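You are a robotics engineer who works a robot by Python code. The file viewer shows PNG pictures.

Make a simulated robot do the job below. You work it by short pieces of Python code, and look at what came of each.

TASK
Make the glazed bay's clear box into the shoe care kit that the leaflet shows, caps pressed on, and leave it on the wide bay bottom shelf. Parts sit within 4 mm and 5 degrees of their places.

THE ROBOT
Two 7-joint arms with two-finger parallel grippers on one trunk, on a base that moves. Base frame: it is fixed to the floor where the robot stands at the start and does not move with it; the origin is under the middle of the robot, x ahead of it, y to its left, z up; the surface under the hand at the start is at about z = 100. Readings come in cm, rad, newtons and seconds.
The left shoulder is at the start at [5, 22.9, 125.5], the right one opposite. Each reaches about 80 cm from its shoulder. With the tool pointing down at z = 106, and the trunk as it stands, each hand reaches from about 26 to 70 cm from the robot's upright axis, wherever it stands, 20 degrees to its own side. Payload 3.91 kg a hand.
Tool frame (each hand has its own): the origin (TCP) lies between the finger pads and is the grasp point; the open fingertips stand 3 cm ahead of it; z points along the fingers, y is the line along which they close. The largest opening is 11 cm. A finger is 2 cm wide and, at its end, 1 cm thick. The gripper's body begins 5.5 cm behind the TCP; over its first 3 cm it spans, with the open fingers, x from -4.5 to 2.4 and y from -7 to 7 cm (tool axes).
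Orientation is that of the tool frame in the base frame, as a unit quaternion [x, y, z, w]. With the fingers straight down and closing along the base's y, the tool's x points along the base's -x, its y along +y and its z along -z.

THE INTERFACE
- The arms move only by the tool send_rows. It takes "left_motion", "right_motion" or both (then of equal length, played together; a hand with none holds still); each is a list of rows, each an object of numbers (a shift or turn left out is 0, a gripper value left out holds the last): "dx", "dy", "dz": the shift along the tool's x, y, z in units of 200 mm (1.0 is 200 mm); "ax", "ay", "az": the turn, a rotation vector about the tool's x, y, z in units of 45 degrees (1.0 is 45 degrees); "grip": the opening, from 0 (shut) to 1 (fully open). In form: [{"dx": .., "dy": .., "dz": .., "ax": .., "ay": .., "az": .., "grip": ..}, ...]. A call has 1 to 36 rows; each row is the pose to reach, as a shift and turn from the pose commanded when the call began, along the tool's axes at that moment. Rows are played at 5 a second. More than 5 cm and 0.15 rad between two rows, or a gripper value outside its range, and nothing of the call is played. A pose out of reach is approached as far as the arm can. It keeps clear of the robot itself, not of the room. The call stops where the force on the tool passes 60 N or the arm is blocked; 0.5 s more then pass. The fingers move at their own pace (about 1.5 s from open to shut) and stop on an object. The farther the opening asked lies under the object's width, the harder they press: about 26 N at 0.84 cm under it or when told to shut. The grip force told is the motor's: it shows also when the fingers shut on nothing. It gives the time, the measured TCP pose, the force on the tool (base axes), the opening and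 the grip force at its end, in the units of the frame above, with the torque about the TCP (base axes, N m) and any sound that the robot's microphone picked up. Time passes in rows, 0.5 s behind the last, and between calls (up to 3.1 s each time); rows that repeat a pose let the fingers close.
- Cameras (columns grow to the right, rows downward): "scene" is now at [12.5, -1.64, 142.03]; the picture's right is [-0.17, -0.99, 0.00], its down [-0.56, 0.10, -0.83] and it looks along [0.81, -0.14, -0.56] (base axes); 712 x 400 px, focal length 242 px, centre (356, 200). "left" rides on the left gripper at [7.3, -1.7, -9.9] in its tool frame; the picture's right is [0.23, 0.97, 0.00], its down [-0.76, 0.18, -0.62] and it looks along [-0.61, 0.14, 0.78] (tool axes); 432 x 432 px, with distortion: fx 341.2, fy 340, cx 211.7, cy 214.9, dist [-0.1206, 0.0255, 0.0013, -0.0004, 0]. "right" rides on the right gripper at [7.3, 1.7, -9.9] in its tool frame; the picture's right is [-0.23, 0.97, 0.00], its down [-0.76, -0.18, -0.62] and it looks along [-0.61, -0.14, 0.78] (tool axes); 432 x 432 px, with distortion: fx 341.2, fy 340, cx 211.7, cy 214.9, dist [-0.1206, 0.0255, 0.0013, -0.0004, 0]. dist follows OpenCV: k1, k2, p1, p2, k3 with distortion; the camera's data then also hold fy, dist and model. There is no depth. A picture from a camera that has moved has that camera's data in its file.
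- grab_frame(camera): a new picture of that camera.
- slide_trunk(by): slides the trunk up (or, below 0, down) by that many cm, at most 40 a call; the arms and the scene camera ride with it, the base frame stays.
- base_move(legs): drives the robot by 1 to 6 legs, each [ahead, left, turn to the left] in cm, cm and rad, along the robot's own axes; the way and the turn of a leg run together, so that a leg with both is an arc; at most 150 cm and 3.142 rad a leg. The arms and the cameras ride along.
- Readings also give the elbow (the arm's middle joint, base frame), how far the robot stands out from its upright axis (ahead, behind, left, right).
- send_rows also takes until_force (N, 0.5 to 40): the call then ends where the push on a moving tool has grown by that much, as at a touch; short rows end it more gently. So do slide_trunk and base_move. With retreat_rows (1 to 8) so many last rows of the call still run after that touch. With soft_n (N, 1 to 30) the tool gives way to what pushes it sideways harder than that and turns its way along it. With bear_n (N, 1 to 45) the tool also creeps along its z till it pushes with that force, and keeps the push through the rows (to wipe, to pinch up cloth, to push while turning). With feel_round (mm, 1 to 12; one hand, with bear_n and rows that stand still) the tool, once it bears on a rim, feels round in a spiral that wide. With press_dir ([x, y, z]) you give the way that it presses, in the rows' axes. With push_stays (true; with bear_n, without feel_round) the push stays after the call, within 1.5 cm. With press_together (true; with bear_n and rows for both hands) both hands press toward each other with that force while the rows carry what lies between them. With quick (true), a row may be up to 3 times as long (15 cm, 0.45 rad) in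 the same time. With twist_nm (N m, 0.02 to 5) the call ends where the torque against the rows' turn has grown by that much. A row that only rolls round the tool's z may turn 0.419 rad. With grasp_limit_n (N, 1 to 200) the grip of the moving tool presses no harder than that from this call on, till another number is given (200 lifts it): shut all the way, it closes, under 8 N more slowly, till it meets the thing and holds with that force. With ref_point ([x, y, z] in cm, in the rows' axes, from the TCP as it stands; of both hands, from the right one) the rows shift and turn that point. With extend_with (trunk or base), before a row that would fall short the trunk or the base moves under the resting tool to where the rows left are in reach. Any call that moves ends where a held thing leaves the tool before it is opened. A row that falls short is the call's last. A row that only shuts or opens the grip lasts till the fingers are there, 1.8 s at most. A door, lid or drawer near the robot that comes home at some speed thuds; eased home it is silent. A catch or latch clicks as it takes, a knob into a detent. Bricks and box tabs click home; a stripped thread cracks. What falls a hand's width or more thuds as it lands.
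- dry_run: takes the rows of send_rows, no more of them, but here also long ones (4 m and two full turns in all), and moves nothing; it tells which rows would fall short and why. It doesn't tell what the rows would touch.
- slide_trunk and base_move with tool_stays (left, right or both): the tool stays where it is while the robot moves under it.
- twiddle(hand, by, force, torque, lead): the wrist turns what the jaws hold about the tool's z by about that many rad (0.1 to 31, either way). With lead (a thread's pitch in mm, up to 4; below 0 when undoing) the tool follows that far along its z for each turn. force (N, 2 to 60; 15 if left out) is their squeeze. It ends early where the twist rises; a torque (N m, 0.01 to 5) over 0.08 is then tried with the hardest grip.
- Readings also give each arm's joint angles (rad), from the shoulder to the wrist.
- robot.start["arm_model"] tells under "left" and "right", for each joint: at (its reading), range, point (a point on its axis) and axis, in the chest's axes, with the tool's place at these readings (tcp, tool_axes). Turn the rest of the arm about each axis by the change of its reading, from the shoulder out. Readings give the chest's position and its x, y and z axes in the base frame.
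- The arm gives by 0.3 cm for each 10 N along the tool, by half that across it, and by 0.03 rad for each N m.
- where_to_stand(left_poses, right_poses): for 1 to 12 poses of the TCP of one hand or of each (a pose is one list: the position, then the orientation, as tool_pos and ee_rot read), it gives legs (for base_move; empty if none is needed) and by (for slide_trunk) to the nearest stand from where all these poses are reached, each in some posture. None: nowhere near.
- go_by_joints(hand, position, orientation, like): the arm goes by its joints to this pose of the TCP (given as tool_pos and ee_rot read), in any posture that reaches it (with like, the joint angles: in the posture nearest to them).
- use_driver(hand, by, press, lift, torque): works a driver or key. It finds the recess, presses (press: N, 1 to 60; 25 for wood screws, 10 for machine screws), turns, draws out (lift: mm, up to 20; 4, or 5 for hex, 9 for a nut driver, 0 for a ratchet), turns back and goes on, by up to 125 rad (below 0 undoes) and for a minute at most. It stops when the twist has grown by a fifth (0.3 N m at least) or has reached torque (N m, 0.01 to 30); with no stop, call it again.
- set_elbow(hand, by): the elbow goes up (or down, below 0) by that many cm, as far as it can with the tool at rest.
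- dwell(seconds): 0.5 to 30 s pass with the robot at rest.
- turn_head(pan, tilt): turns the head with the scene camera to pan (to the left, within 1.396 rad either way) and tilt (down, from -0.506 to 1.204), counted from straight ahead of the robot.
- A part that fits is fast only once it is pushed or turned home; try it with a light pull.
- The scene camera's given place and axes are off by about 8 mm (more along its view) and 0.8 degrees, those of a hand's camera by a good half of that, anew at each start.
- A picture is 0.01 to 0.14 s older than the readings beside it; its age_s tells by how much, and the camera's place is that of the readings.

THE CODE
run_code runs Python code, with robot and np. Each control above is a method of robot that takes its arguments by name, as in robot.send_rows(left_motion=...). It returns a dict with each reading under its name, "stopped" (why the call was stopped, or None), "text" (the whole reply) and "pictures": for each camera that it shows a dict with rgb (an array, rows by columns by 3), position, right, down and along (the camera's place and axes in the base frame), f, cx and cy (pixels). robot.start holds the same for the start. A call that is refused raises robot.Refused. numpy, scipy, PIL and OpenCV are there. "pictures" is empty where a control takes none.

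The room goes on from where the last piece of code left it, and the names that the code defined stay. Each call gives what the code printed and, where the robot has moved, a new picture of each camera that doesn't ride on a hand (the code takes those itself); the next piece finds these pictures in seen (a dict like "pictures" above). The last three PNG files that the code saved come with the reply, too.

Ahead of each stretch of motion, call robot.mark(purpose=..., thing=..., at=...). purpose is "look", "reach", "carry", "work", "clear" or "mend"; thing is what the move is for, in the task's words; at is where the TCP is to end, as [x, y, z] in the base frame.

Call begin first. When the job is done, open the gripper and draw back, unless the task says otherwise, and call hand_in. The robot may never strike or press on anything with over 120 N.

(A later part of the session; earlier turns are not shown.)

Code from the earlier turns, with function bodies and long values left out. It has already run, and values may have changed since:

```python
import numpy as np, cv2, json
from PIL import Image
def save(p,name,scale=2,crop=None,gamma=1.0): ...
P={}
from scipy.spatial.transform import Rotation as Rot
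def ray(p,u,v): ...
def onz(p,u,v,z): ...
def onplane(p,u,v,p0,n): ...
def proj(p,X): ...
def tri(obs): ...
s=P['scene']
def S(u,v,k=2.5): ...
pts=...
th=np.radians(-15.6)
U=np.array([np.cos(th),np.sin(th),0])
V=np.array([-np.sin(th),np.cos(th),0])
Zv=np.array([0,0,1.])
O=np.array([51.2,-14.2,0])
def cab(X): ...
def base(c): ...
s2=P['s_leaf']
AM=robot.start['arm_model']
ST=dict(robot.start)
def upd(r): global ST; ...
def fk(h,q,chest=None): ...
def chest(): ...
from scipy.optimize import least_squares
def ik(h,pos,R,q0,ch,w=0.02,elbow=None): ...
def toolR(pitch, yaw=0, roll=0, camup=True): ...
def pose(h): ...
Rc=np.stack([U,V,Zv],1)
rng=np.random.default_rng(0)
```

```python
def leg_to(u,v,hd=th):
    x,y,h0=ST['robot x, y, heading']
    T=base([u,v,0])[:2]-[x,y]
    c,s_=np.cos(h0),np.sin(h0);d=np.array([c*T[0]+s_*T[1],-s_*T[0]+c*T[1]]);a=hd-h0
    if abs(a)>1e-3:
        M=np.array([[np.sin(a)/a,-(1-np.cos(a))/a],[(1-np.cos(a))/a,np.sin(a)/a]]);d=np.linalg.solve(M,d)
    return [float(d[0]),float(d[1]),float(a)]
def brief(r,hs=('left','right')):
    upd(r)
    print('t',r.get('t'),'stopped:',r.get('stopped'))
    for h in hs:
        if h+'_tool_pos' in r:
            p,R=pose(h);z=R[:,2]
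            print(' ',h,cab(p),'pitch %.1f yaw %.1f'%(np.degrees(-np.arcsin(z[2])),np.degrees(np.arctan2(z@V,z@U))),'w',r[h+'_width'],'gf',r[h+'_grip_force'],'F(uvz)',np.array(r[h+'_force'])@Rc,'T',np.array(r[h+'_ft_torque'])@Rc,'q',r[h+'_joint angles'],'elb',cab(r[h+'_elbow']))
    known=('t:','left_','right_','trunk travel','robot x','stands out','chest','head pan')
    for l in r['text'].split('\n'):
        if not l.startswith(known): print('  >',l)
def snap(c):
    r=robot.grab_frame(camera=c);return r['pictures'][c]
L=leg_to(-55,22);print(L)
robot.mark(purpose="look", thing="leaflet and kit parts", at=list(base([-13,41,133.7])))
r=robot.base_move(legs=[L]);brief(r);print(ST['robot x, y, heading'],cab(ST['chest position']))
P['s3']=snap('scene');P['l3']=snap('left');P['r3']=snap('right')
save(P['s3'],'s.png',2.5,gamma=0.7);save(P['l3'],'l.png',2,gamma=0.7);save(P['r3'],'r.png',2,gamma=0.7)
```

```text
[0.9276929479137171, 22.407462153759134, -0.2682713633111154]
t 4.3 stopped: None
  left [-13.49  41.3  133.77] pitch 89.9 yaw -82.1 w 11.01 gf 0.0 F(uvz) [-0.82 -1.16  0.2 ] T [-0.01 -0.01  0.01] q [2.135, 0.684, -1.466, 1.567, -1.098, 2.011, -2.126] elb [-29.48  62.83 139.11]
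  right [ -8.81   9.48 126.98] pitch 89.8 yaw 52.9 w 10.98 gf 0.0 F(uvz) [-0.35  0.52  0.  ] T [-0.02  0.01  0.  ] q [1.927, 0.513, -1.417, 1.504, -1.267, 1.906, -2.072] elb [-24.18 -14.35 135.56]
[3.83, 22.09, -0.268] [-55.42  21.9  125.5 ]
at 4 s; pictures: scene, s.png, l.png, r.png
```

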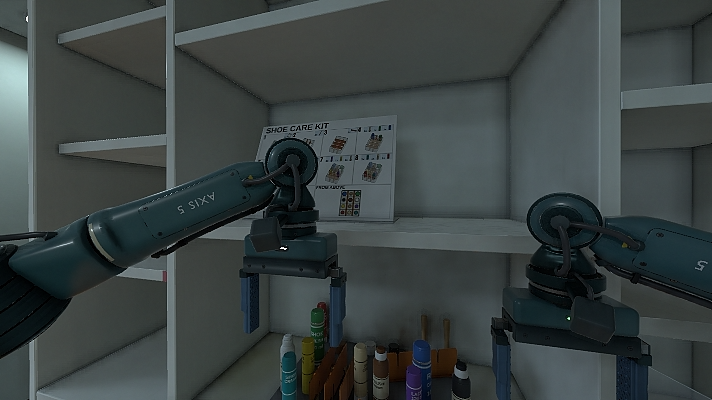

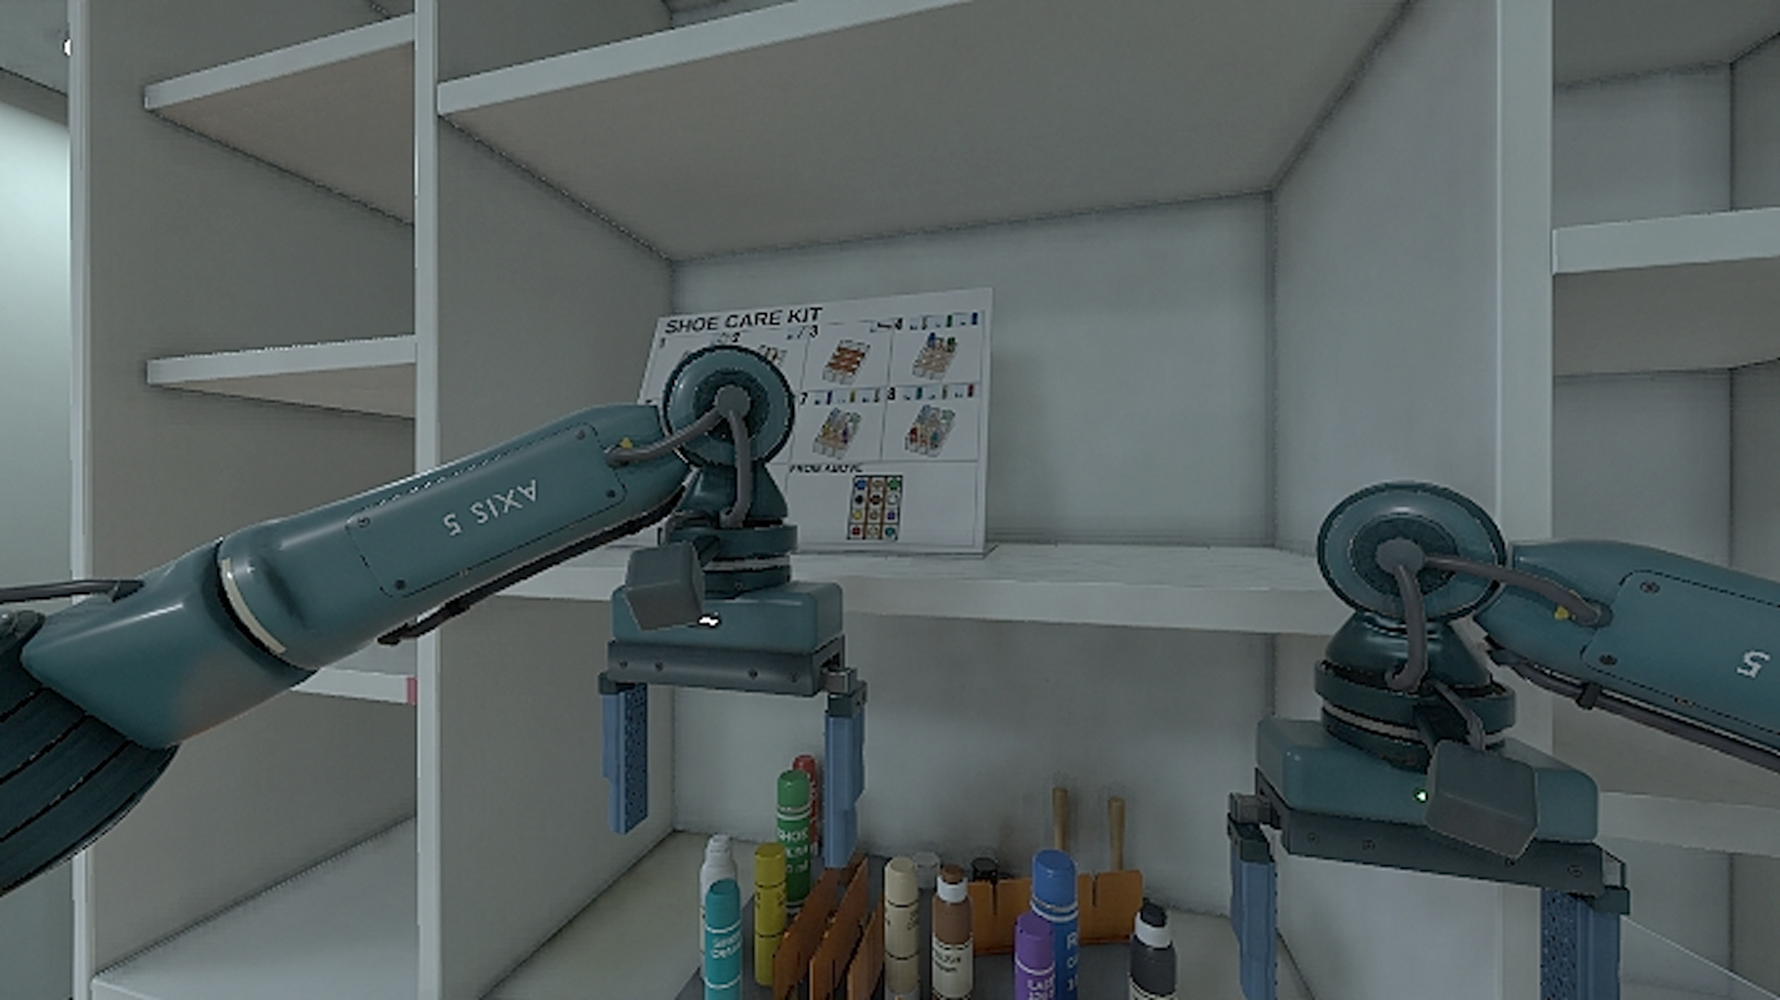

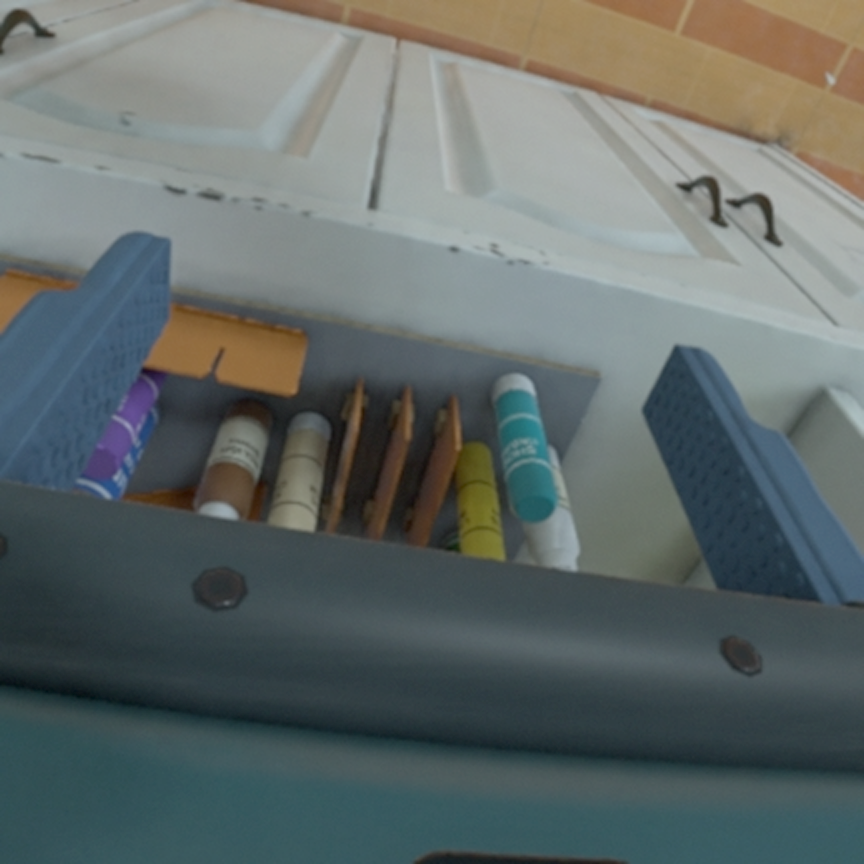

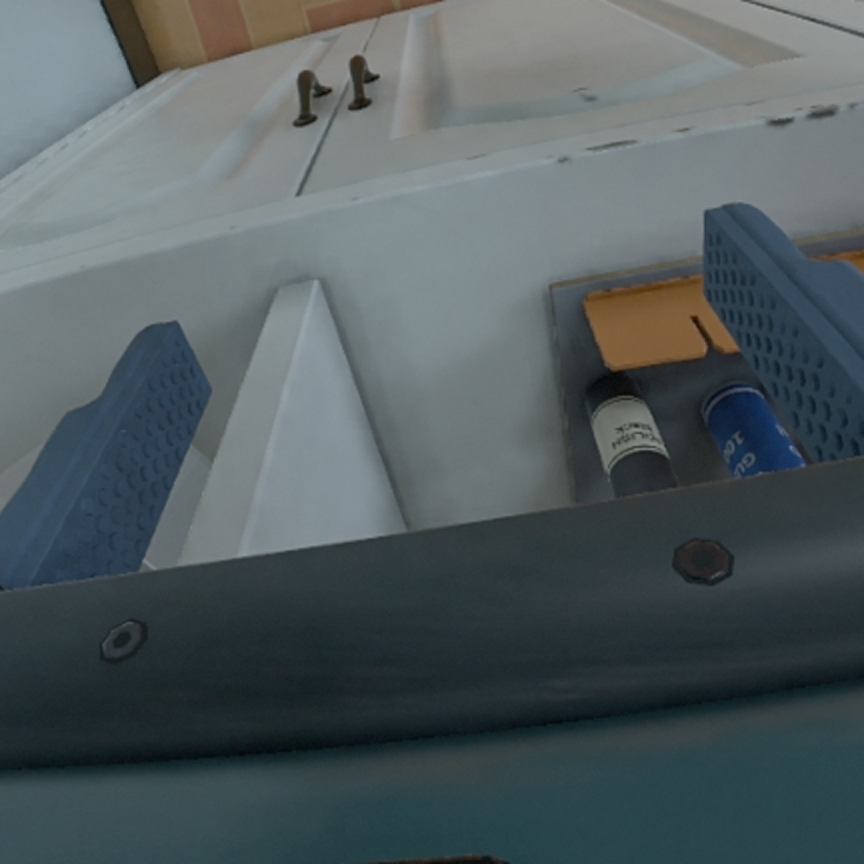

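```python
s3=P['s3']
for k,v in {'TR':((993,298),(992,288)),'BR':((958,552),(983,557)),'backTL':((750,293),(672,260)),'backTR':((1305,167),(1270,191)),'shelf2L':((545,207),(439,115)),'brush1':((1074,787),(1060,790)),'glzsh':((1435,257),(1554,273))}.items():
    X,e=tri([(s2,*S(*v[0])),(s3,*S(*v[1]))]);print(k,cab(X),e)
X=tri([(s2,*S(993,298)),(s3,*S(992,288))])[0]
print(cab(onz(s3,*S(659,317),X[2])))
def hand_pts(t,R,w=11,side=1):
    # rough hull of the hand in tool axes
    L=[[x,y,z] for x in(-1,1) for y in(-w/2-1,w/2+1) for z in(3,)]
    L+=[[x,y,z] for x in(-4.5,2.4) for y in(-7,7) for z in(-5.5,-8.5,-11)]
    L+=[[x,y-1.7*side,z] for x in(5,10) for y in(-2.2,2.2) for z in(-9,-13.5)]
    return np.array(L)@R.T+t
def sweep(h,q0,q1,n=11):
    for a in np.linspace(0,1,n):
        q=(1-a)*np.array(q0)+a*np.array(q1);t,R,pp=fk(h,q,chest())
        H=np.array([cab(x) for x in hand_pts(t,R)])
        print('%.1f'%a,'tcp',cab(t),'wrist',cab(pp[5]),'elb',cab(pp[3]),'max u %.1f'%H[:,0].max(),'z range %.0f %.0f'%(H[:,2].min(),H[:,2].max()))
qL=np.array(ST['left_joint angles'])
pos=base([-8,47,162]);R=toolR(0,-8)
for seed in ([2.1,0.7,-1.5,1.8,0.8,-1.4,-1.5],[2.1,0.7,-1.5,1.8,-2.3,1.4,1.6]):
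  for el in (130,140):
    q,e=ik('left',pos,R,np.array(seed),chest(),w=0.001,elbow=el);print(q,e)
    sweep('left',qL,q)
```

```text
TR [ 25.69  30.64 171.81] [0.13139289036570845, 0.1403377276047546]
BR [ 15.32  30.55 142.78] [0.2423710927947847, 0.26658229844432363]
backTL [ 37.55  79.6  184.34] [0.2165384934665168, 0.2553374365770827]
backTR [ 36.77  -0.44 184.01] [0.6160258842532377, 0.5818172213219964]
shelf2L [  2.11  80.46 184.6 ] [0.16661726313374384, 0.23849217765408418]
brush1 [ 33.58  23.15 113.01] [0.23644912445286081, 0.2530445955180254]
glzsh [  0.05  -3.19 160.93] [0.6201022809822587, 0.593059628017556]
[ 25.54  73.28 171.81]
[ 1.74  0.24 -0.08  1.68  0.41 -1.81 -3.  ] 0.008560485602136897
0.0 tcp [-13.62  41.3  133.79] wrist [-13.63  41.29 152.79] elb [-29.38  62.98 139.18] max u -9.1 z range 131 147
0.1 tcp [-14.24  31.01 137.78] wrist [-15.56  39.66 154.64] elb [-28.34  61.89 138.95] max u -8.6 z range 132 151
0.2 tcp [-17.16  23.05 145.49] wrist [-17.56  38.61 156.38] elb [-27.35  60.8  138.61] max u -10.2 z range 139 159
0.3 tcp [-20.96  19.37 155.48] wrist [-19.55  38.15 157.97] elb [-26.4   59.71 138.17] max u -12.8 z range 149 165
0.4 tcp [-23.85  20.53 165.72] wrist [-21.44  38.29 159.4 ] elb [-25.5   58.63 137.64] max u -15.3 z range 155 173
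0.5 tcp [-24.41  25.61 174.04] wrist [-23.14  39.01 160.63] elb [-24.64  57.55 137.01] max u -17.0 z range 161 181
0.6 tcp [-22.18  32.64 178.84] wrist [-24.58  40.28 161.61] elb [-23.84  56.48 136.29] max u -16.9 z range 166 184
0.7 tcp [-17.85  39.39 179.39] wrist [-25.7   42.06 162.29] elb [-23.1   55.41 135.49] max u -14.8 z range 166 184
0.8 tcp [-12.95  44.21 175.98] wrist [-26.46  44.27 162.62] elb [-22.41  54.35 134.59] max u -9.6 z range 165 179
0.9 tcp [ -9.24  46.55 169.7 ] wrist [-26.83  46.83 162.54] elb [-21.78  53.29 133.62] max u -6.0 z range 161 176
1.0 tcp [ -8.    47.   161.99] wrist [-26.81  49.65 161.99] elb [-21.21  52.23 132.56] max u -4.1 z range 157 172
[ 2.31  0.9  -1.23  1.68  1.15 -1.2  -2.42] 1.0256149228385556e-07
0.0 tcp [-13.62  41.3  133.79] wrist [-13.63  41.29 152.79] elb [-29.38  62.98 139.18] max u -9.1 z range 131 147
0.1 tcp [-14.59  34.61 136.51] wrist [-14.73  42.12 153.96] elb [-29.99  63.53 139.38] max u -9.5 z range 131 150
0.2 tcp [-16.18  29.13 142.06] wrist [-15.89  42.96 155.09] elb [-30.61  64.07 139.55] max u -10.6 z range 135 155
0.3 tcp [-17.57  25.98 149.58] wrist [-17.09  43.79 156.16] elb [-31.24  64.6  139.7 ] max u -12.1 z range 142 160
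0.4 tcp [-18.07  25.65 157.71] wrist [-18.35  44.64 157.18] elb [-31.88  65.12 139.82] max u -13.5 z range 150 165
0.5 tcp [-17.26  27.91 164.97] wrist [-19.66  45.48 158.14] elb [-32.53  65.63 139.92] max u -12.9 z range 154 172
0.6 tcp [-15.15  31.97 170.04] wrist [-21.01  46.32 159.04] elb [-33.19  66.13 139.99] max u -11.4 z range 157 177
0.7 tcp [-12.27  36.75 172.13] wrist [-22.4   47.16 159.88] elb [-33.85  66.62 140.03] max u -8.4 z range 159 178
0.8 tcp [ -9.48  41.2  171.08] wrist [-23.83  47.99 160.65] elb [-34.51  67.1  140.05] max u -5.1 z range 160 175
0.9 tcp [ -7.77  44.66 167.39] wrist [-25.31  48.82 161.36] elb [-35.18  67.57 140.04] max u -3.4 z range 159 174
1.0 tcp [ -8.  47. 162.] wrist [-26.82  49.64 162.  ] elb [-35.85  68.04 140.  ] max u -4.1 z range 157 172
[ 1.74  0.19 -0.03  1.68 -2.79  1.82  0.09] 0.008458770609725177
0.0 tcp [-13.62  41.3  133.79] wrist [-13.63  41.29 152.79] elb [-29.38  62.98 139.18] max u -9.1 z range 131 147
0.1 tcp [-12.05  39.27 136.08] wrist [-15.66  39.47 154.73] elb [-28.27  61.77 138.99] max u -7.4 z range 133 149
0.2 tcp [-10.77  37.35 138.91] wrist [-17.78  38.28 156.54] elb [-27.21  60.55 138.68] max u -6.5 z range 135 152
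0.3 tcp [ -9.84  35.73 142.2 ] wrist [-19.89  37.73 158.2 ] elb [-26.21  59.32 138.26] max u -4.5 z range 137 156
0.4 tcp [ -9.26  34.63 145.82] wrist [-21.87  37.83 159.67] elb [-25.26  58.1  137.73] max u -3.4 z range 139 160
0.5 tcp [ -8.99  34.28 149.59] wrist [-23.63  38.56 160.93] elb [-24.37  56.89 137.11] max u -2.9 z range 143 162
0.6 tcp [ -8.92  34.83 153.31] wrist [-25.09  39.89 161.92] elb [-23.54  55.68 136.38] max u -3.1 z range 146 165
0.7 tcp [ -8.91  36.41 156.7 ] wrist [-26.17  41.75 162.58] elb [-22.77  54.47 135.55] max u -3.5 z range 150 169
0.8 tcp [ -8.83  39.04 159.47] wrist [-26.84  44.07 162.86] elb [-22.07  53.27 134.63] max u -3.9 z range 153 172
0.9 tcp [ -8.55  42.63 161.33] wrist [-27.05  46.73 162.68] elb [-21.44  52.06 133.63] max u -4.1 z range 155 173
1.0 tcp [ -8.    47.   161.99] wrist [-26.81  49.64 161.99] elb [-20.89  50.85 132.54] max u -4.1 z range 157 172
[ 2.31  0.9  -1.23  1.67 -1.99  1.2   0.72] 9.695614996063891e-08
0.0 tcp [-13.62  41.3  133.79] wrist [-13.63  41.29 152.79] elb [-29.38  62.98 139.18] max u -9.1 z range 131 147
0.1 tcp [-11.94  41.31 135.19] wrist [-14.73  42.12 153.96] elb [-29.99  63.53 139.38] max u -6.3 z range 132 148
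0.2 tcp [-10.31  41.46 136.99] wrist [-15.89  42.95 155.09] elb [-30.61  64.07 139.55] max u -4.5 z range 132 150
0.3 tcp [ -8.83  41.74 139.18] wrist [-17.1   43.79 156.16] elb [-31.24  64.6  139.7 ] max u -2.3 z range 134 153
0.4 tcp [ -7.56  42.16 141.74] wrist [-18.35  44.63 157.18] elb [-31.88  65.12 139.82] max u -0.6 z range 135 155
0.5 tcp [ -6.58  42.72 144.64] wrist [-19.66  45.47 158.14] elb [-32.53  65.63 139.92] max u 0.2 z range 138 158
0.6 tcp [ -5.96  43.4  147.82] wrist [-21.01  46.31 159.04] elb [-33.19  66.13 139.99] max u 0.4 z range 141 162
0.7 tcp [ -5.75  44.19 151.22] wrist [-22.4   47.15 159.88] elb [-33.85  66.62 140.03] max u -0.0 z range 145 166
0.8 tcp [ -6.01  45.07 154.77] wrist [-23.84  47.99 160.65] elb [-34.51  67.1  140.05] max u -1.1 z range 149 169
0.9 tcp [ -6.75  46.01 158.39] wrist [-25.31  48.82 161.36] elb [-35.18  67.57 140.04] max u -2.5 z range 153 171
1.0 tcp [ -8.  47. 162.] wrist [-26.82  49.64 162.  ] elb [-35.85  68.04 140.  ] max u -4.1 z range 157 172
at 4 s; pictures: none, as the robot has not moved
```

```python
def quat(R): return [float(x) for x in Rot.from_matrix(R).as_quat()]
CAMP={'left':np.array([7.3,-1.7,-9.9]),'right':np.array([7.3,1.7,-9.9])}
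R=toolR(-1,0,13)
print(R@np.array([0.23,0.97,0]))
R2=toolR(-1,0,-13);print(R2@np.array([0.23,0.97,0]))
R=R if abs((R@np.array([0.23,0.97,0]))[2])<abs((R2@np.array([0.23,0.97,0]))[2]) else R2
pos=base([-13,52,170])-R@CAMP['left'];print(cab(pos))
q,e=ik('left',pos,R,np.array([2.3,0.9,-1.3,1.6,1.15,-1.2,-2.2]),chest(),w=0.001,elbow=143);print(q,e)
sweep('left',qL,q)
robot.mark(purpose="look", thing="leaflet", at=list(pos))
try:
    r=robot.go_by_joints(hand='left',position=list(pos),orientation=quat(R),like=list(q));brief(r)
    P['l4']=snap('left');save(P['l4']['rgb'][::-1,::-1],'l.png',4,gamma=0.8)
except robot.Refused as ex: print('refused',ex)
```

```text
[-0.27 -0.96  0.01]
[-0.25 -0.86  0.44]
[ -2.97  51.99 162.68]
[ 2.56  0.89 -1.68  1.51  1.18 -0.99 -2.61] 7.625827507970962e-08
0.0 tcp [-13.62  41.3  133.79] wrist [-13.63  41.29 152.79] elb [-29.38  62.98 139.18] max u -9.1 z range 131 147
0.1 tcp [-14.23  35.44 136.17] wrist [-14.24  42.29 153.89] elb [-30.25  63.49 139.82] max u -9.2 z range 131 150
0.2 tcp [-15.02  30.44 140.99] wrist [-14.9   43.3  154.97] elb [-31.16  63.98 140.41] max u -9.7 z range 134 154
0.3 tcp [-15.39  27.27 147.68] wrist [-15.61  44.34 156.02] elb [-32.08  64.47 140.94] max u -10.3 z range 140 159
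0.4 tcp [-14.85  26.54 155.2 ] wrist [-16.38  45.39 157.04] elb [-33.02  64.95 141.41] max u -10.5 z range 148 163
0.5 tcp [-13.23  28.36 162.27] wrist [-17.19  46.46 158.03] elb [-33.98  65.42 141.82] max u -9.9 z range 153 169
0.6 tcp [-10.67  32.33 167.65] wrist [-18.06  47.54 158.99] elb [-34.94  65.88 142.18] max u -8.2 z range 156 175
0.7 tcp [ -7.63  37.64 170.46] wrist [-18.97  48.63 159.9 ] elb [-35.91  66.34 142.47] max u -4.6 z range 157 177
0.8 tcp [ -4.83  43.27 170.31] wrist [-19.93  49.74 160.76] elb [-36.88  66.78 142.71] max u -1.5 z range 158 176
0.9 tcp [ -3.05  48.27 167.45] wrist [-20.93  50.86 161.58] elb [-37.85  67.22 142.88] max u 0.3 z range 158 175
1.0 tcp [ -2.97  51.99 162.68] wrist [-21.97  51.99 162.35] elb [-38.82  67.65 143.  ] max u 0.1 z range 157 173
t 8.7 stopped: None
  left [ -2.99  52.09 162.75] pitch -1.0 yaw -0.3 w 11.01 gf 0.0 F(uvz) [-0.2   0.36  0.  ] T [ 0.03  0.01 -0.01] q [2.592, 0.887, -1.728, 1.511, 1.199, -0.967, -2.604] elb [-39.28  67.61 143.02]
  right [ -8.83   9.47 126.99] pitch 89.8 yaw 52.9 w 10.98 gf 0.1 F(uvz) [-0.45 -1.37 -0.6 ] T [ 0.01 -0.01  0.  ] q [1.927, 0.513, -1.417, 1.504, -1.267, 1.908, -2.072] elb [-24.18 -14.35 135.56]
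at 9 s; pictures: scene, l.png
```

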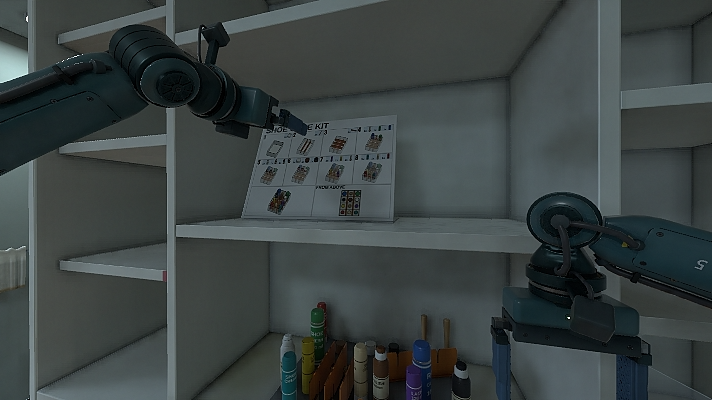

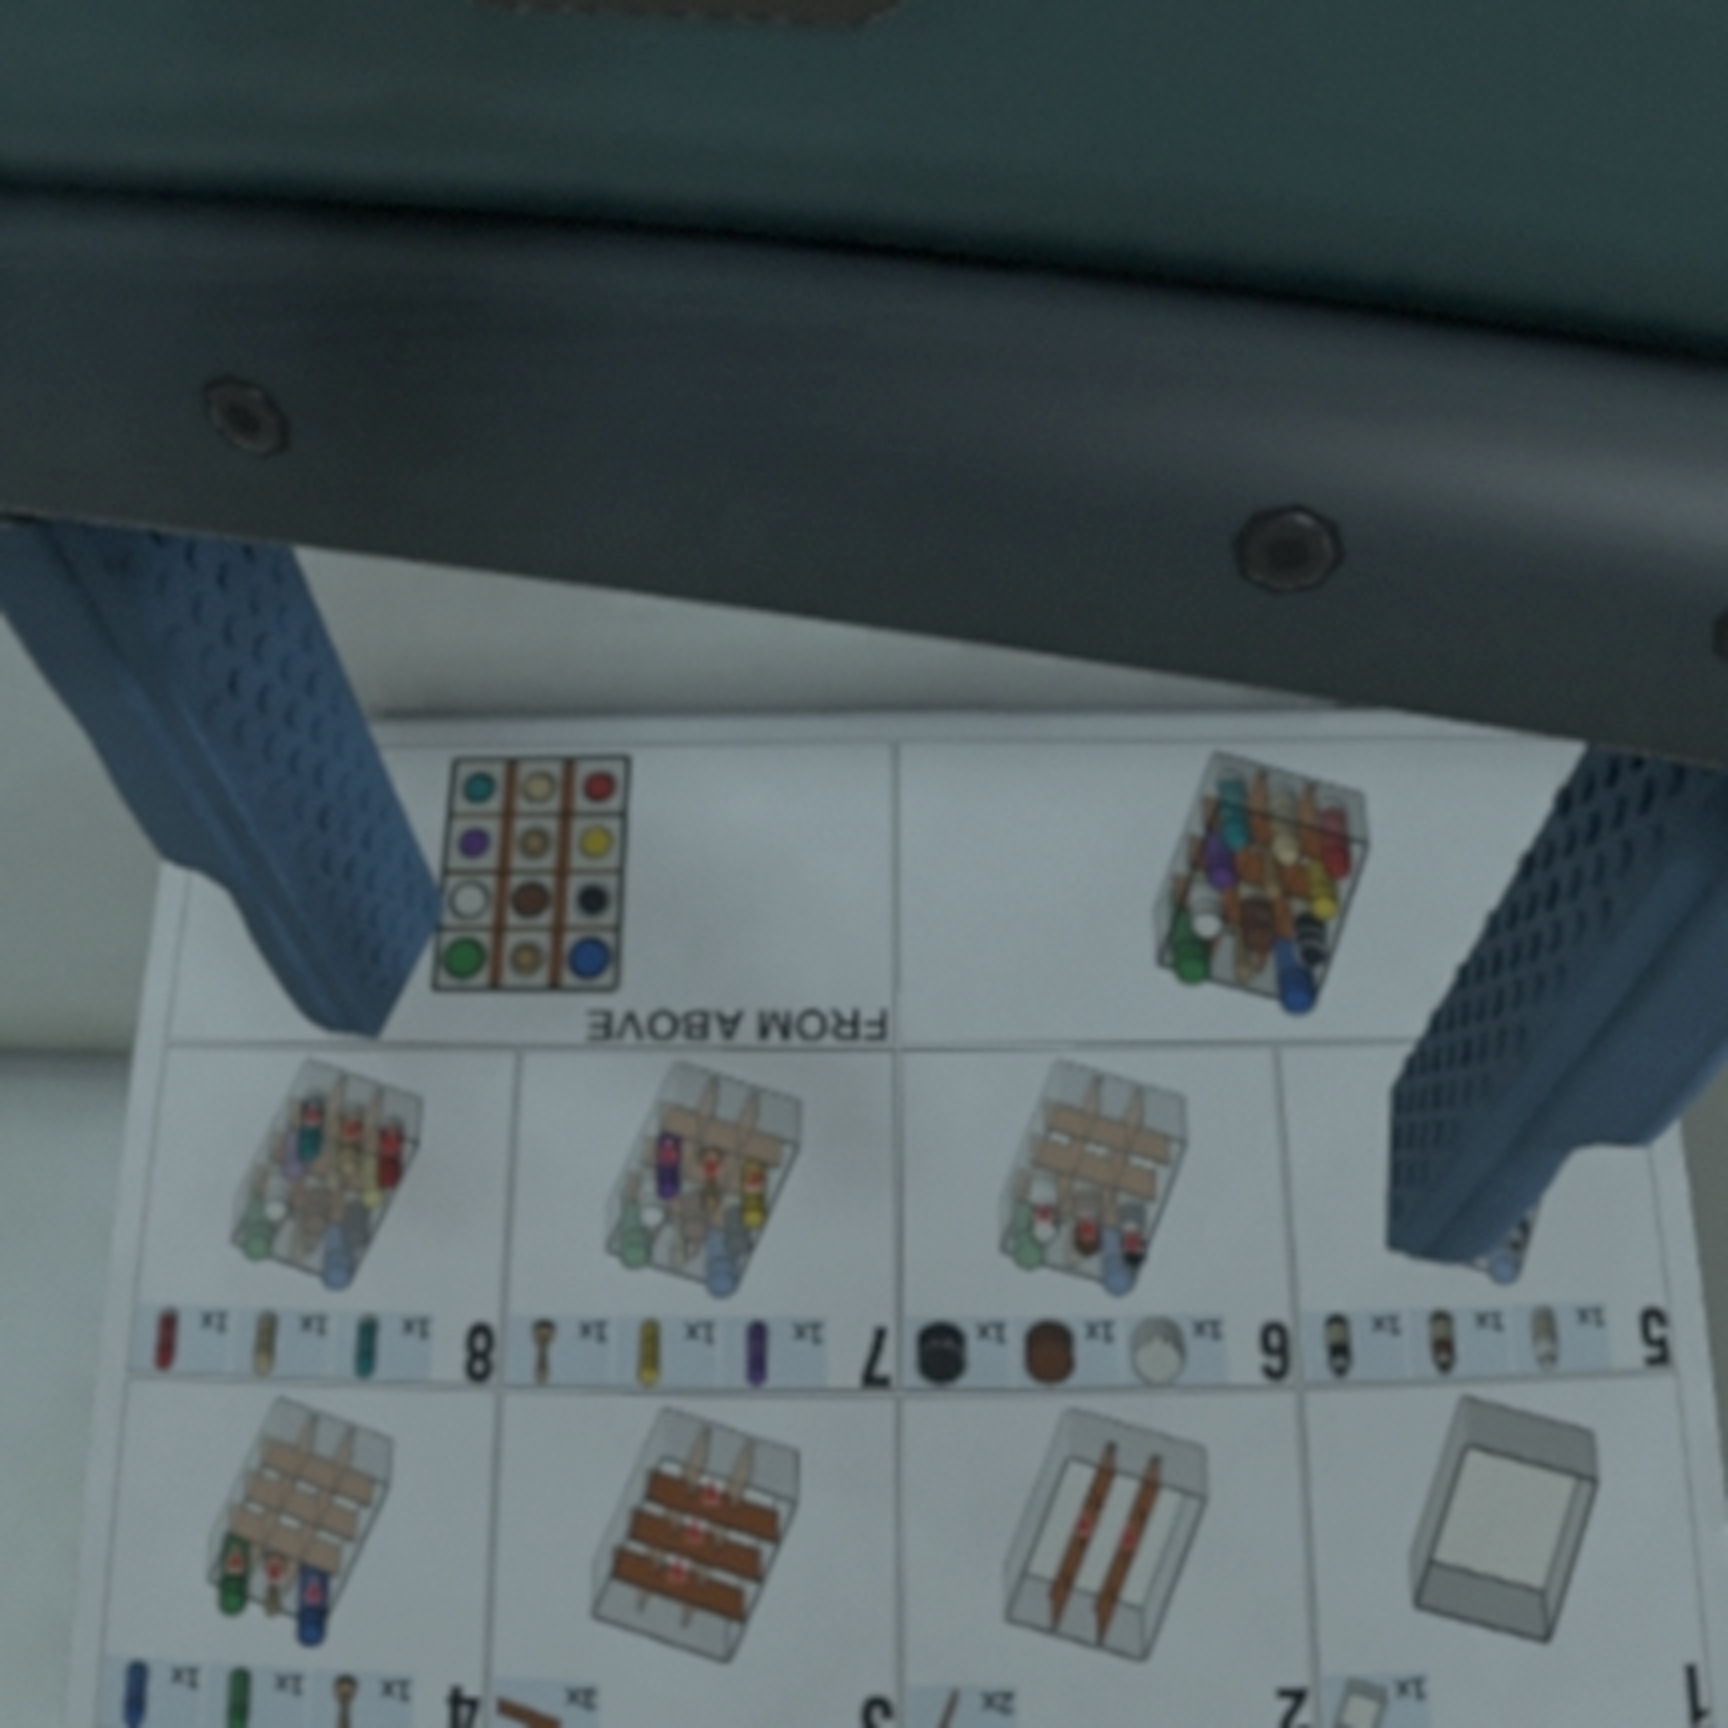

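```python
def avg(c,n=6):
    ps=[snap(c) for _ in range(n)];p=dict(ps[0]);p['rgb']=np.mean([x['rgb'].astype(np.float32) for x in ps],0).round().astype(np.uint8);p['f32']=np.mean([x['rgb'].astype(np.float32) for x in ps],0);return p
def enh(p,name,scale,crop=None,sharp=1.0,gamma=0.85,sig=1.2):
    im=(p['f32'] if 'f32' in p else p['rgb']).astype(np.float32)
    im=im+sharp*(im-cv2.GaussianBlur(im,(0,0),sig))
    if crop: im=im[crop[1]:crop[3],crop[0]:crop[2]]
    im=cv2.resize(im,None,fx=scale,fy=scale,interpolation=cv2.INTER_CUBIC)
    im=np.clip(im/np.percentile(im,99.7),0,1)**gamma
    Image.fromarray((im*255).astype(np.uint8)).save(name)
P['l4']=avg('left',8)
enh(P['l4'],'a.png',8,(0,0,216,175),1.5);enh(P['l4'],'b.png',8,(200,0,416,175),1.5);enh(P['l4'],'c.png',7,(80,160,340,255),1.5)
```

```text
at 9 s; pictures: a.png, b.png, c.png
```

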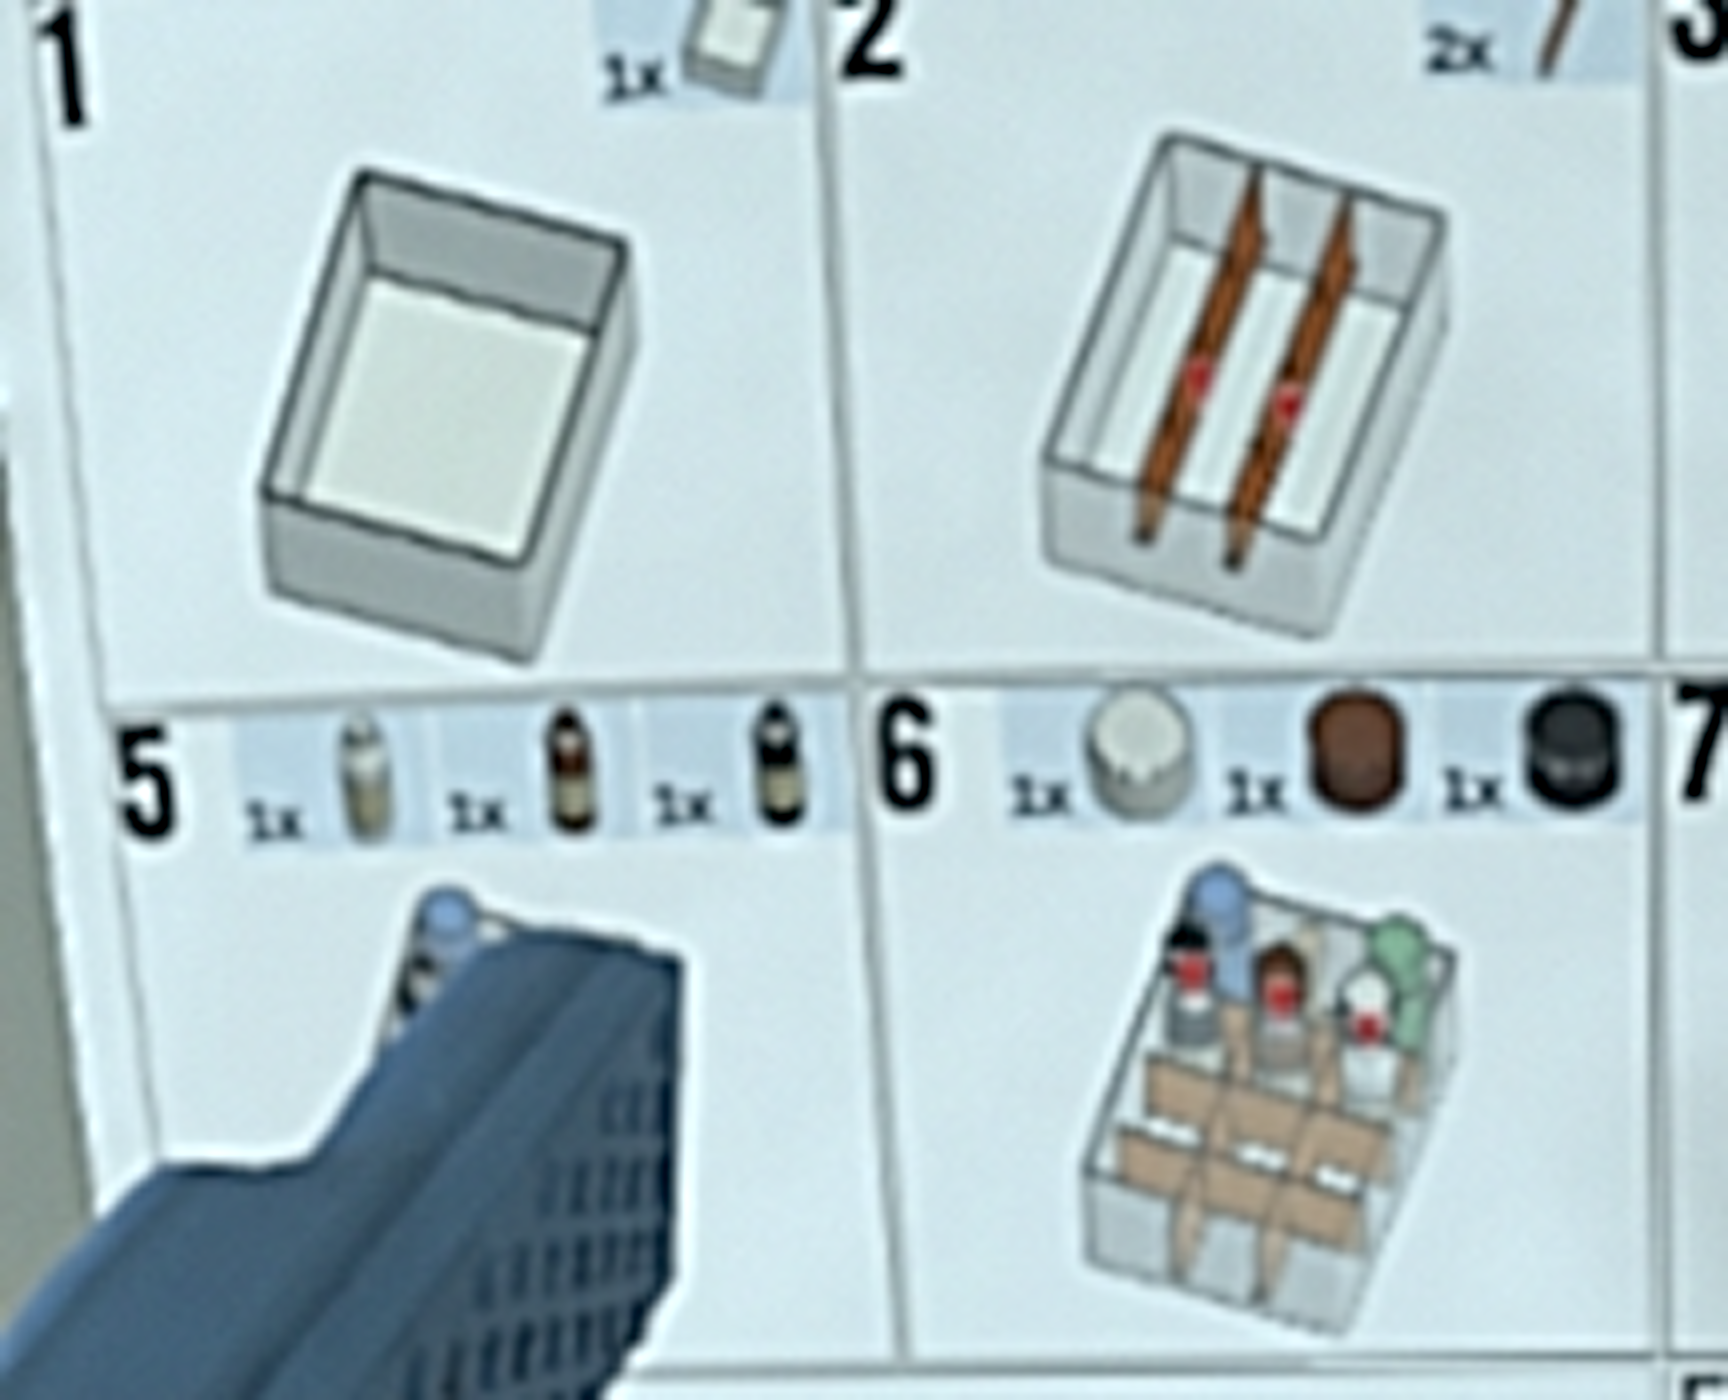

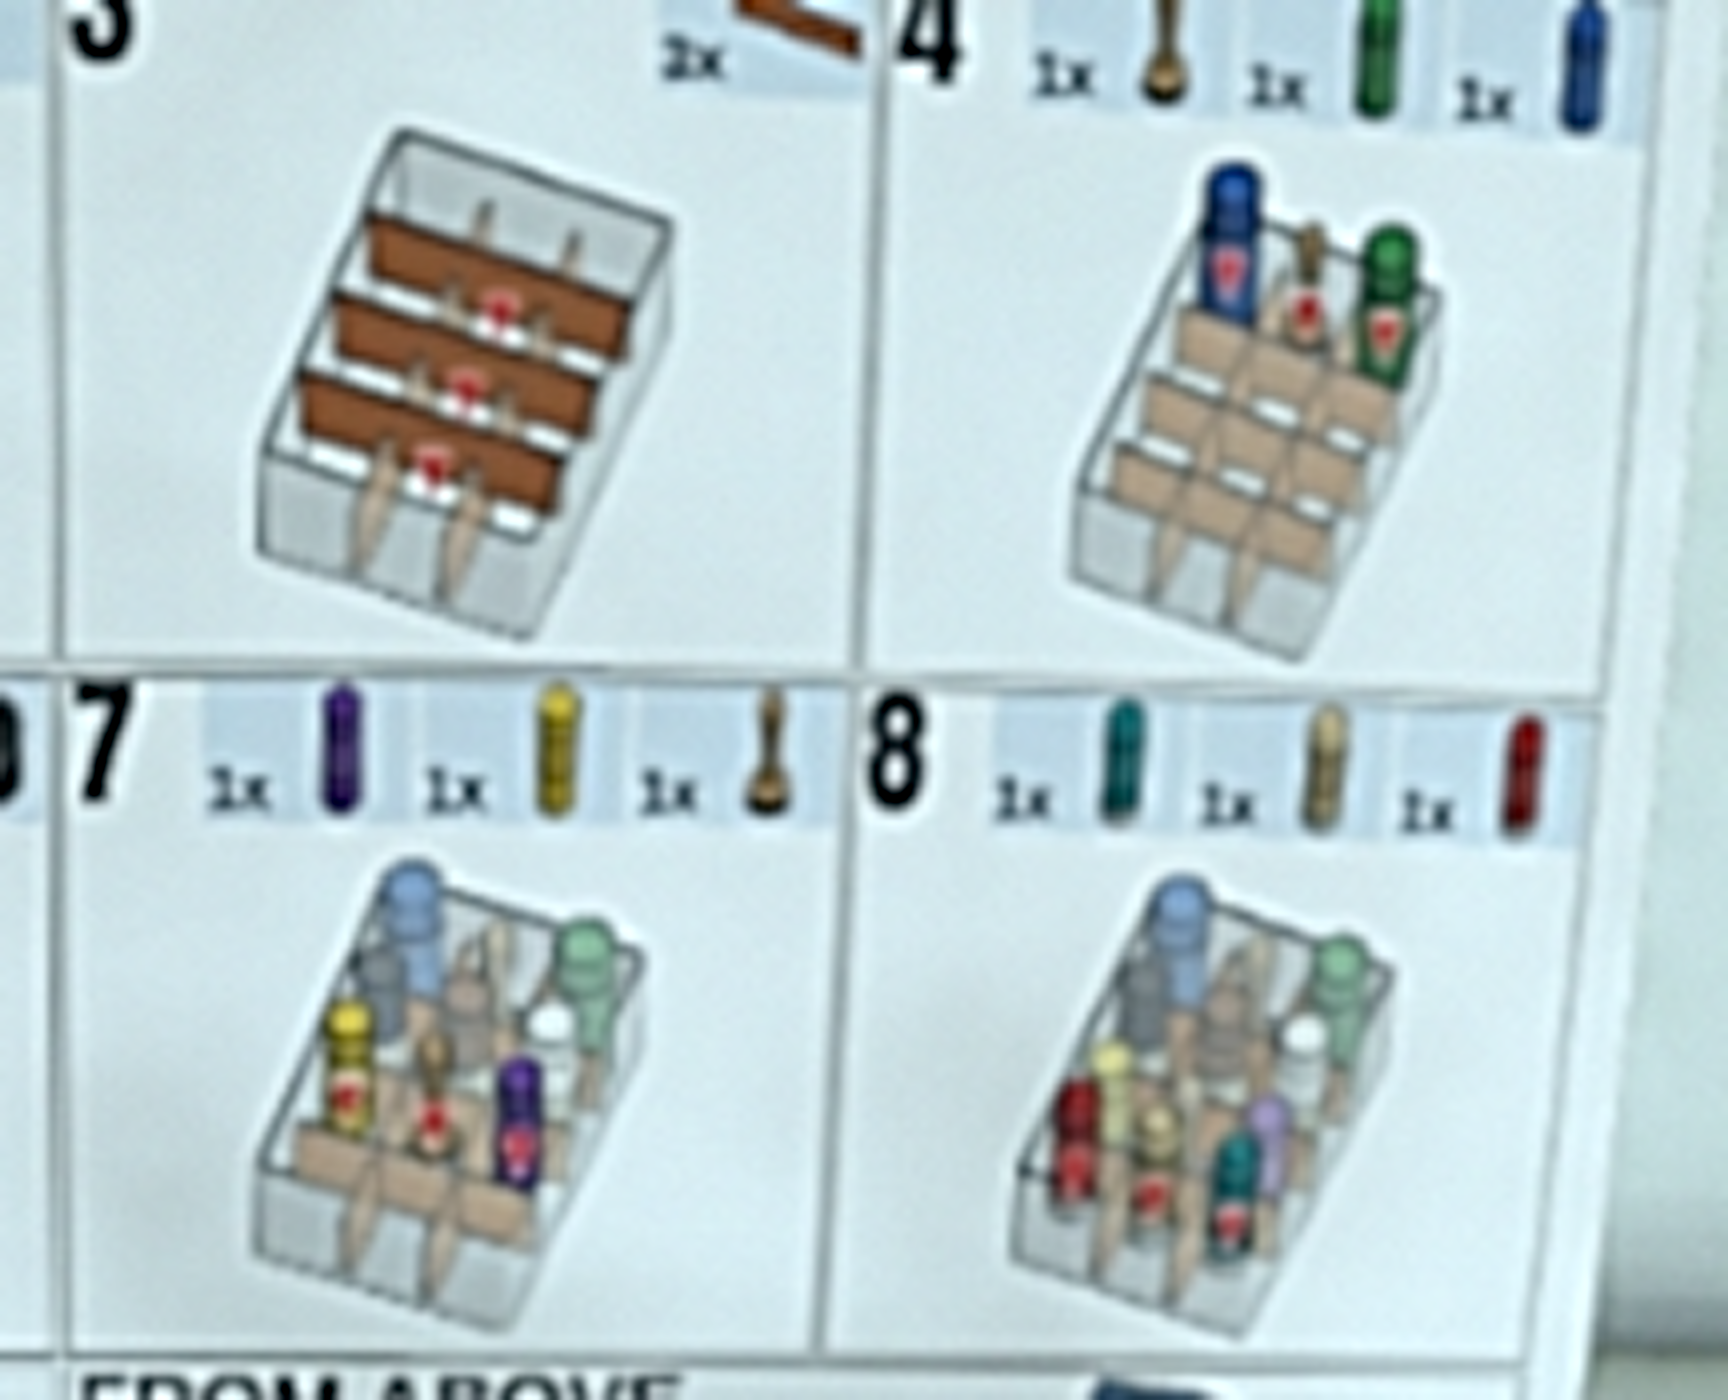

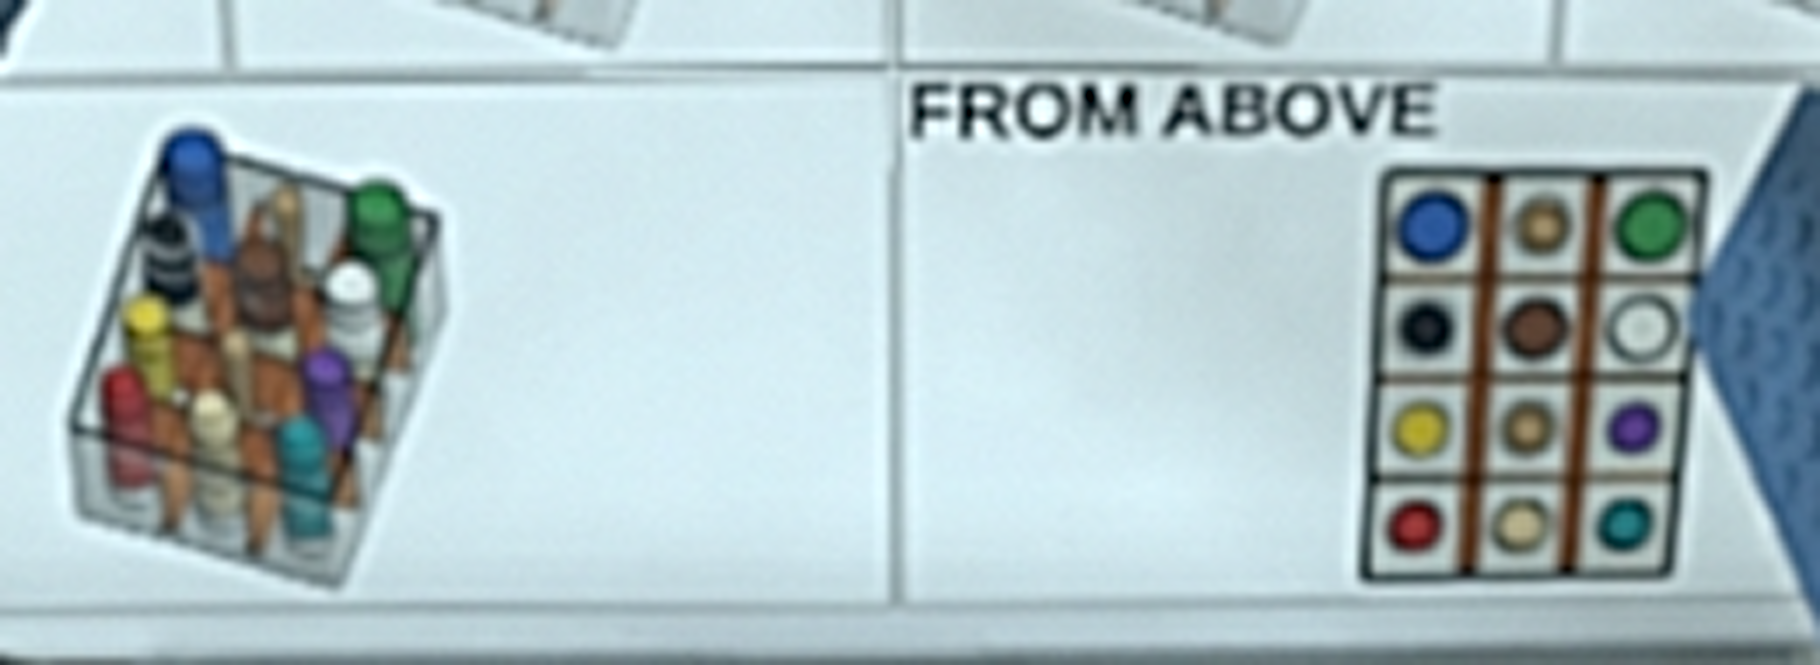

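```python
from scipy.spatial.transform import Slerp
from scipy.interpolate import PchipInterpolator
CMD={'left':(np.array(pos),R.copy()),'right':pose('right')}
def path(h,wps,step=3.5,astep=0.13,ease=True,start=None,nmin=2):
    """wps: list of (cab position, R or None, opening cm or None); smooth path through them"""
    p0,R0=start or CMD[h]
    Ps=[p0];Rs=[R0];Gs=[None]
    for w in wps:
        Ps.append(base(w[0]) if w[0] is not None else Ps[-1]);Rs.append(w[1] if len(w)>1 and w[1] is not None else Rs[-1]);Gs.append(w[2] if len(w)>2 else None)
    Ps=np.array(Ps);RR=Rot.from_matrix(np.array(Rs))
    d=[max(np.linalg.norm(Ps[i+1]-Ps[i])/step,(RR[i].inv()*RR[i+1]).magnitude()/astep,1e-3) for i in range(len(wps))]
    s_=np.concatenate([[0],np.cumsum(d)])
    fp=PchipInterpolator(s_,Ps,axis=0) if len(wps)>1 else (lambda t:Ps[0]+(Ps[1]-Ps[0])*t/s_[-1])
    sl=Slerp(s_,RR)
    n=max(nmin,int(np.ceil(s_[-1]))+(1 if ease else 0))
    while True:
        w=np.ones(n)
        if ease and n>2: w[0]=0.6;w[-1]=0.45
        ts=np.minimum(np.cumsum(w)/w.sum()*s_[-1],s_[-1])
        out=[]
        for t in ts:
            k=min(np.searchsorted(s_,t-1e-9),len(wps));g=None
            for j in range(1,k+1):
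                if Gs[j] is not None: g=Gs[j]
            out.append((np.array(fp(t)),sl(t).as_matrix(),g))
        pp=[(p0,R0)]+[o[:2] for o in out]
        ok=all(np.linalg.norm(a[0]-b[0])<4.9 and Rot.from_matrix(a[1].T@b[1]).magnitude()<0.147 for a,b in zip(pp,pp[1:]))
        if ok: return out
        n+=1
def rows_of(h,out,start=None):
    p0,R0=start or CMD[h];rows=[]
    for p,R,g in out:
        d=R0.T@(p-p0)/20;a=Rot.from_matrix(R0.T@R).as_rotvec()/(np.pi/4)
        row=dict(dx=d[0],dy=d[1],dz=d[2],ax=a[0],ay=a[1],az=a[2])
        if g is not None: row['grip']=min(1,max(0,g/11.0))
        rows.append({k:float(v) for k,v in row.items()})
    return rows
def run(outs,quiet=False,**kw):
    n=max(len(o) for o in outs.values());r=None
    outs={h:o+[o[-1]]*(n-len(o)) for h,o in outs.items()}
    k=int(np.ceil(n/36));m=int(np.ceil(n/k))
    for i in range(0,n,m):
        r=robot.send_rows(**{h+'_motion':rows_of(h,o[i:i+m]) for h,o in outs.items()},**kw);upd(r)
        for h,o in outs.items():
            p,R,_=o[i:i+m][-1];pm,Rm=pose(h)
            if r['stopped'] or np.linalg.norm(pm-p)>1.0 or 'bear_n' in kw or 'soft_n' in kw: CMD[h]=(pm,Rm)
            else: CMD[h]=(p,R)
        if r['stopped']: break
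    if not quiet: brief(r,list(outs))
    return r
def go(h,wps,step=3.5,astep=0.13,hold=0,ease=True,**kw):
    o=path(h,wps,step,astep,ease);o+=[o[-1]]*hold
    return run({h:o},**kw)
def dry(h,wps,step=3.5,astep=0.13):
    o=path(h,wps,step,astep)
    if len(o)>36: o=[o[i] for i in np.linspace(0,len(o)-1,36).round().astype(int)]
    r=robot.dry_run(**{h+'_motion':rows_of(h,o)});print(len(o),'rows;',r['text']);return r
W=[([-10,52,152],toolR(8,-3,8)),([-8,54,125],toolR(24,-10,0))]
dry('left',W)
robot.mark(purpose="look", thing="kit parts", at=list(base([-8,54,125])))
r=go('left',W)
r=robot.turn_head(pan=0.1,tilt=0.55);upd(r)
P['l5']=avg('left');P['s5']=avg('scene')
enh(P['l5'],'a.png',4,(0,0,432,300),1.0);enh(P['s5'],'b.png',2.5,None,0,0.7)
```

```text
13 rows; every row is in reach
t 11.7 stopped: None
  left [ -8.08  54.11 124.89] pitch 23.8 yaw -9.9 w 11.01 gf 0.1 F(uvz) [-0.05 -0.95 -0.5 ] T [ 0.02 -0.02  0.02] q [2.168, 1.539, -1.897, 2.285, 1.016, -0.833, -2.328] elb [-48.1   75.69 126.42]
  > left joints allow a turn about the tool's z of: [0.698, -5.236]
at 13 s; pictures: scene, a.png, b.png
```

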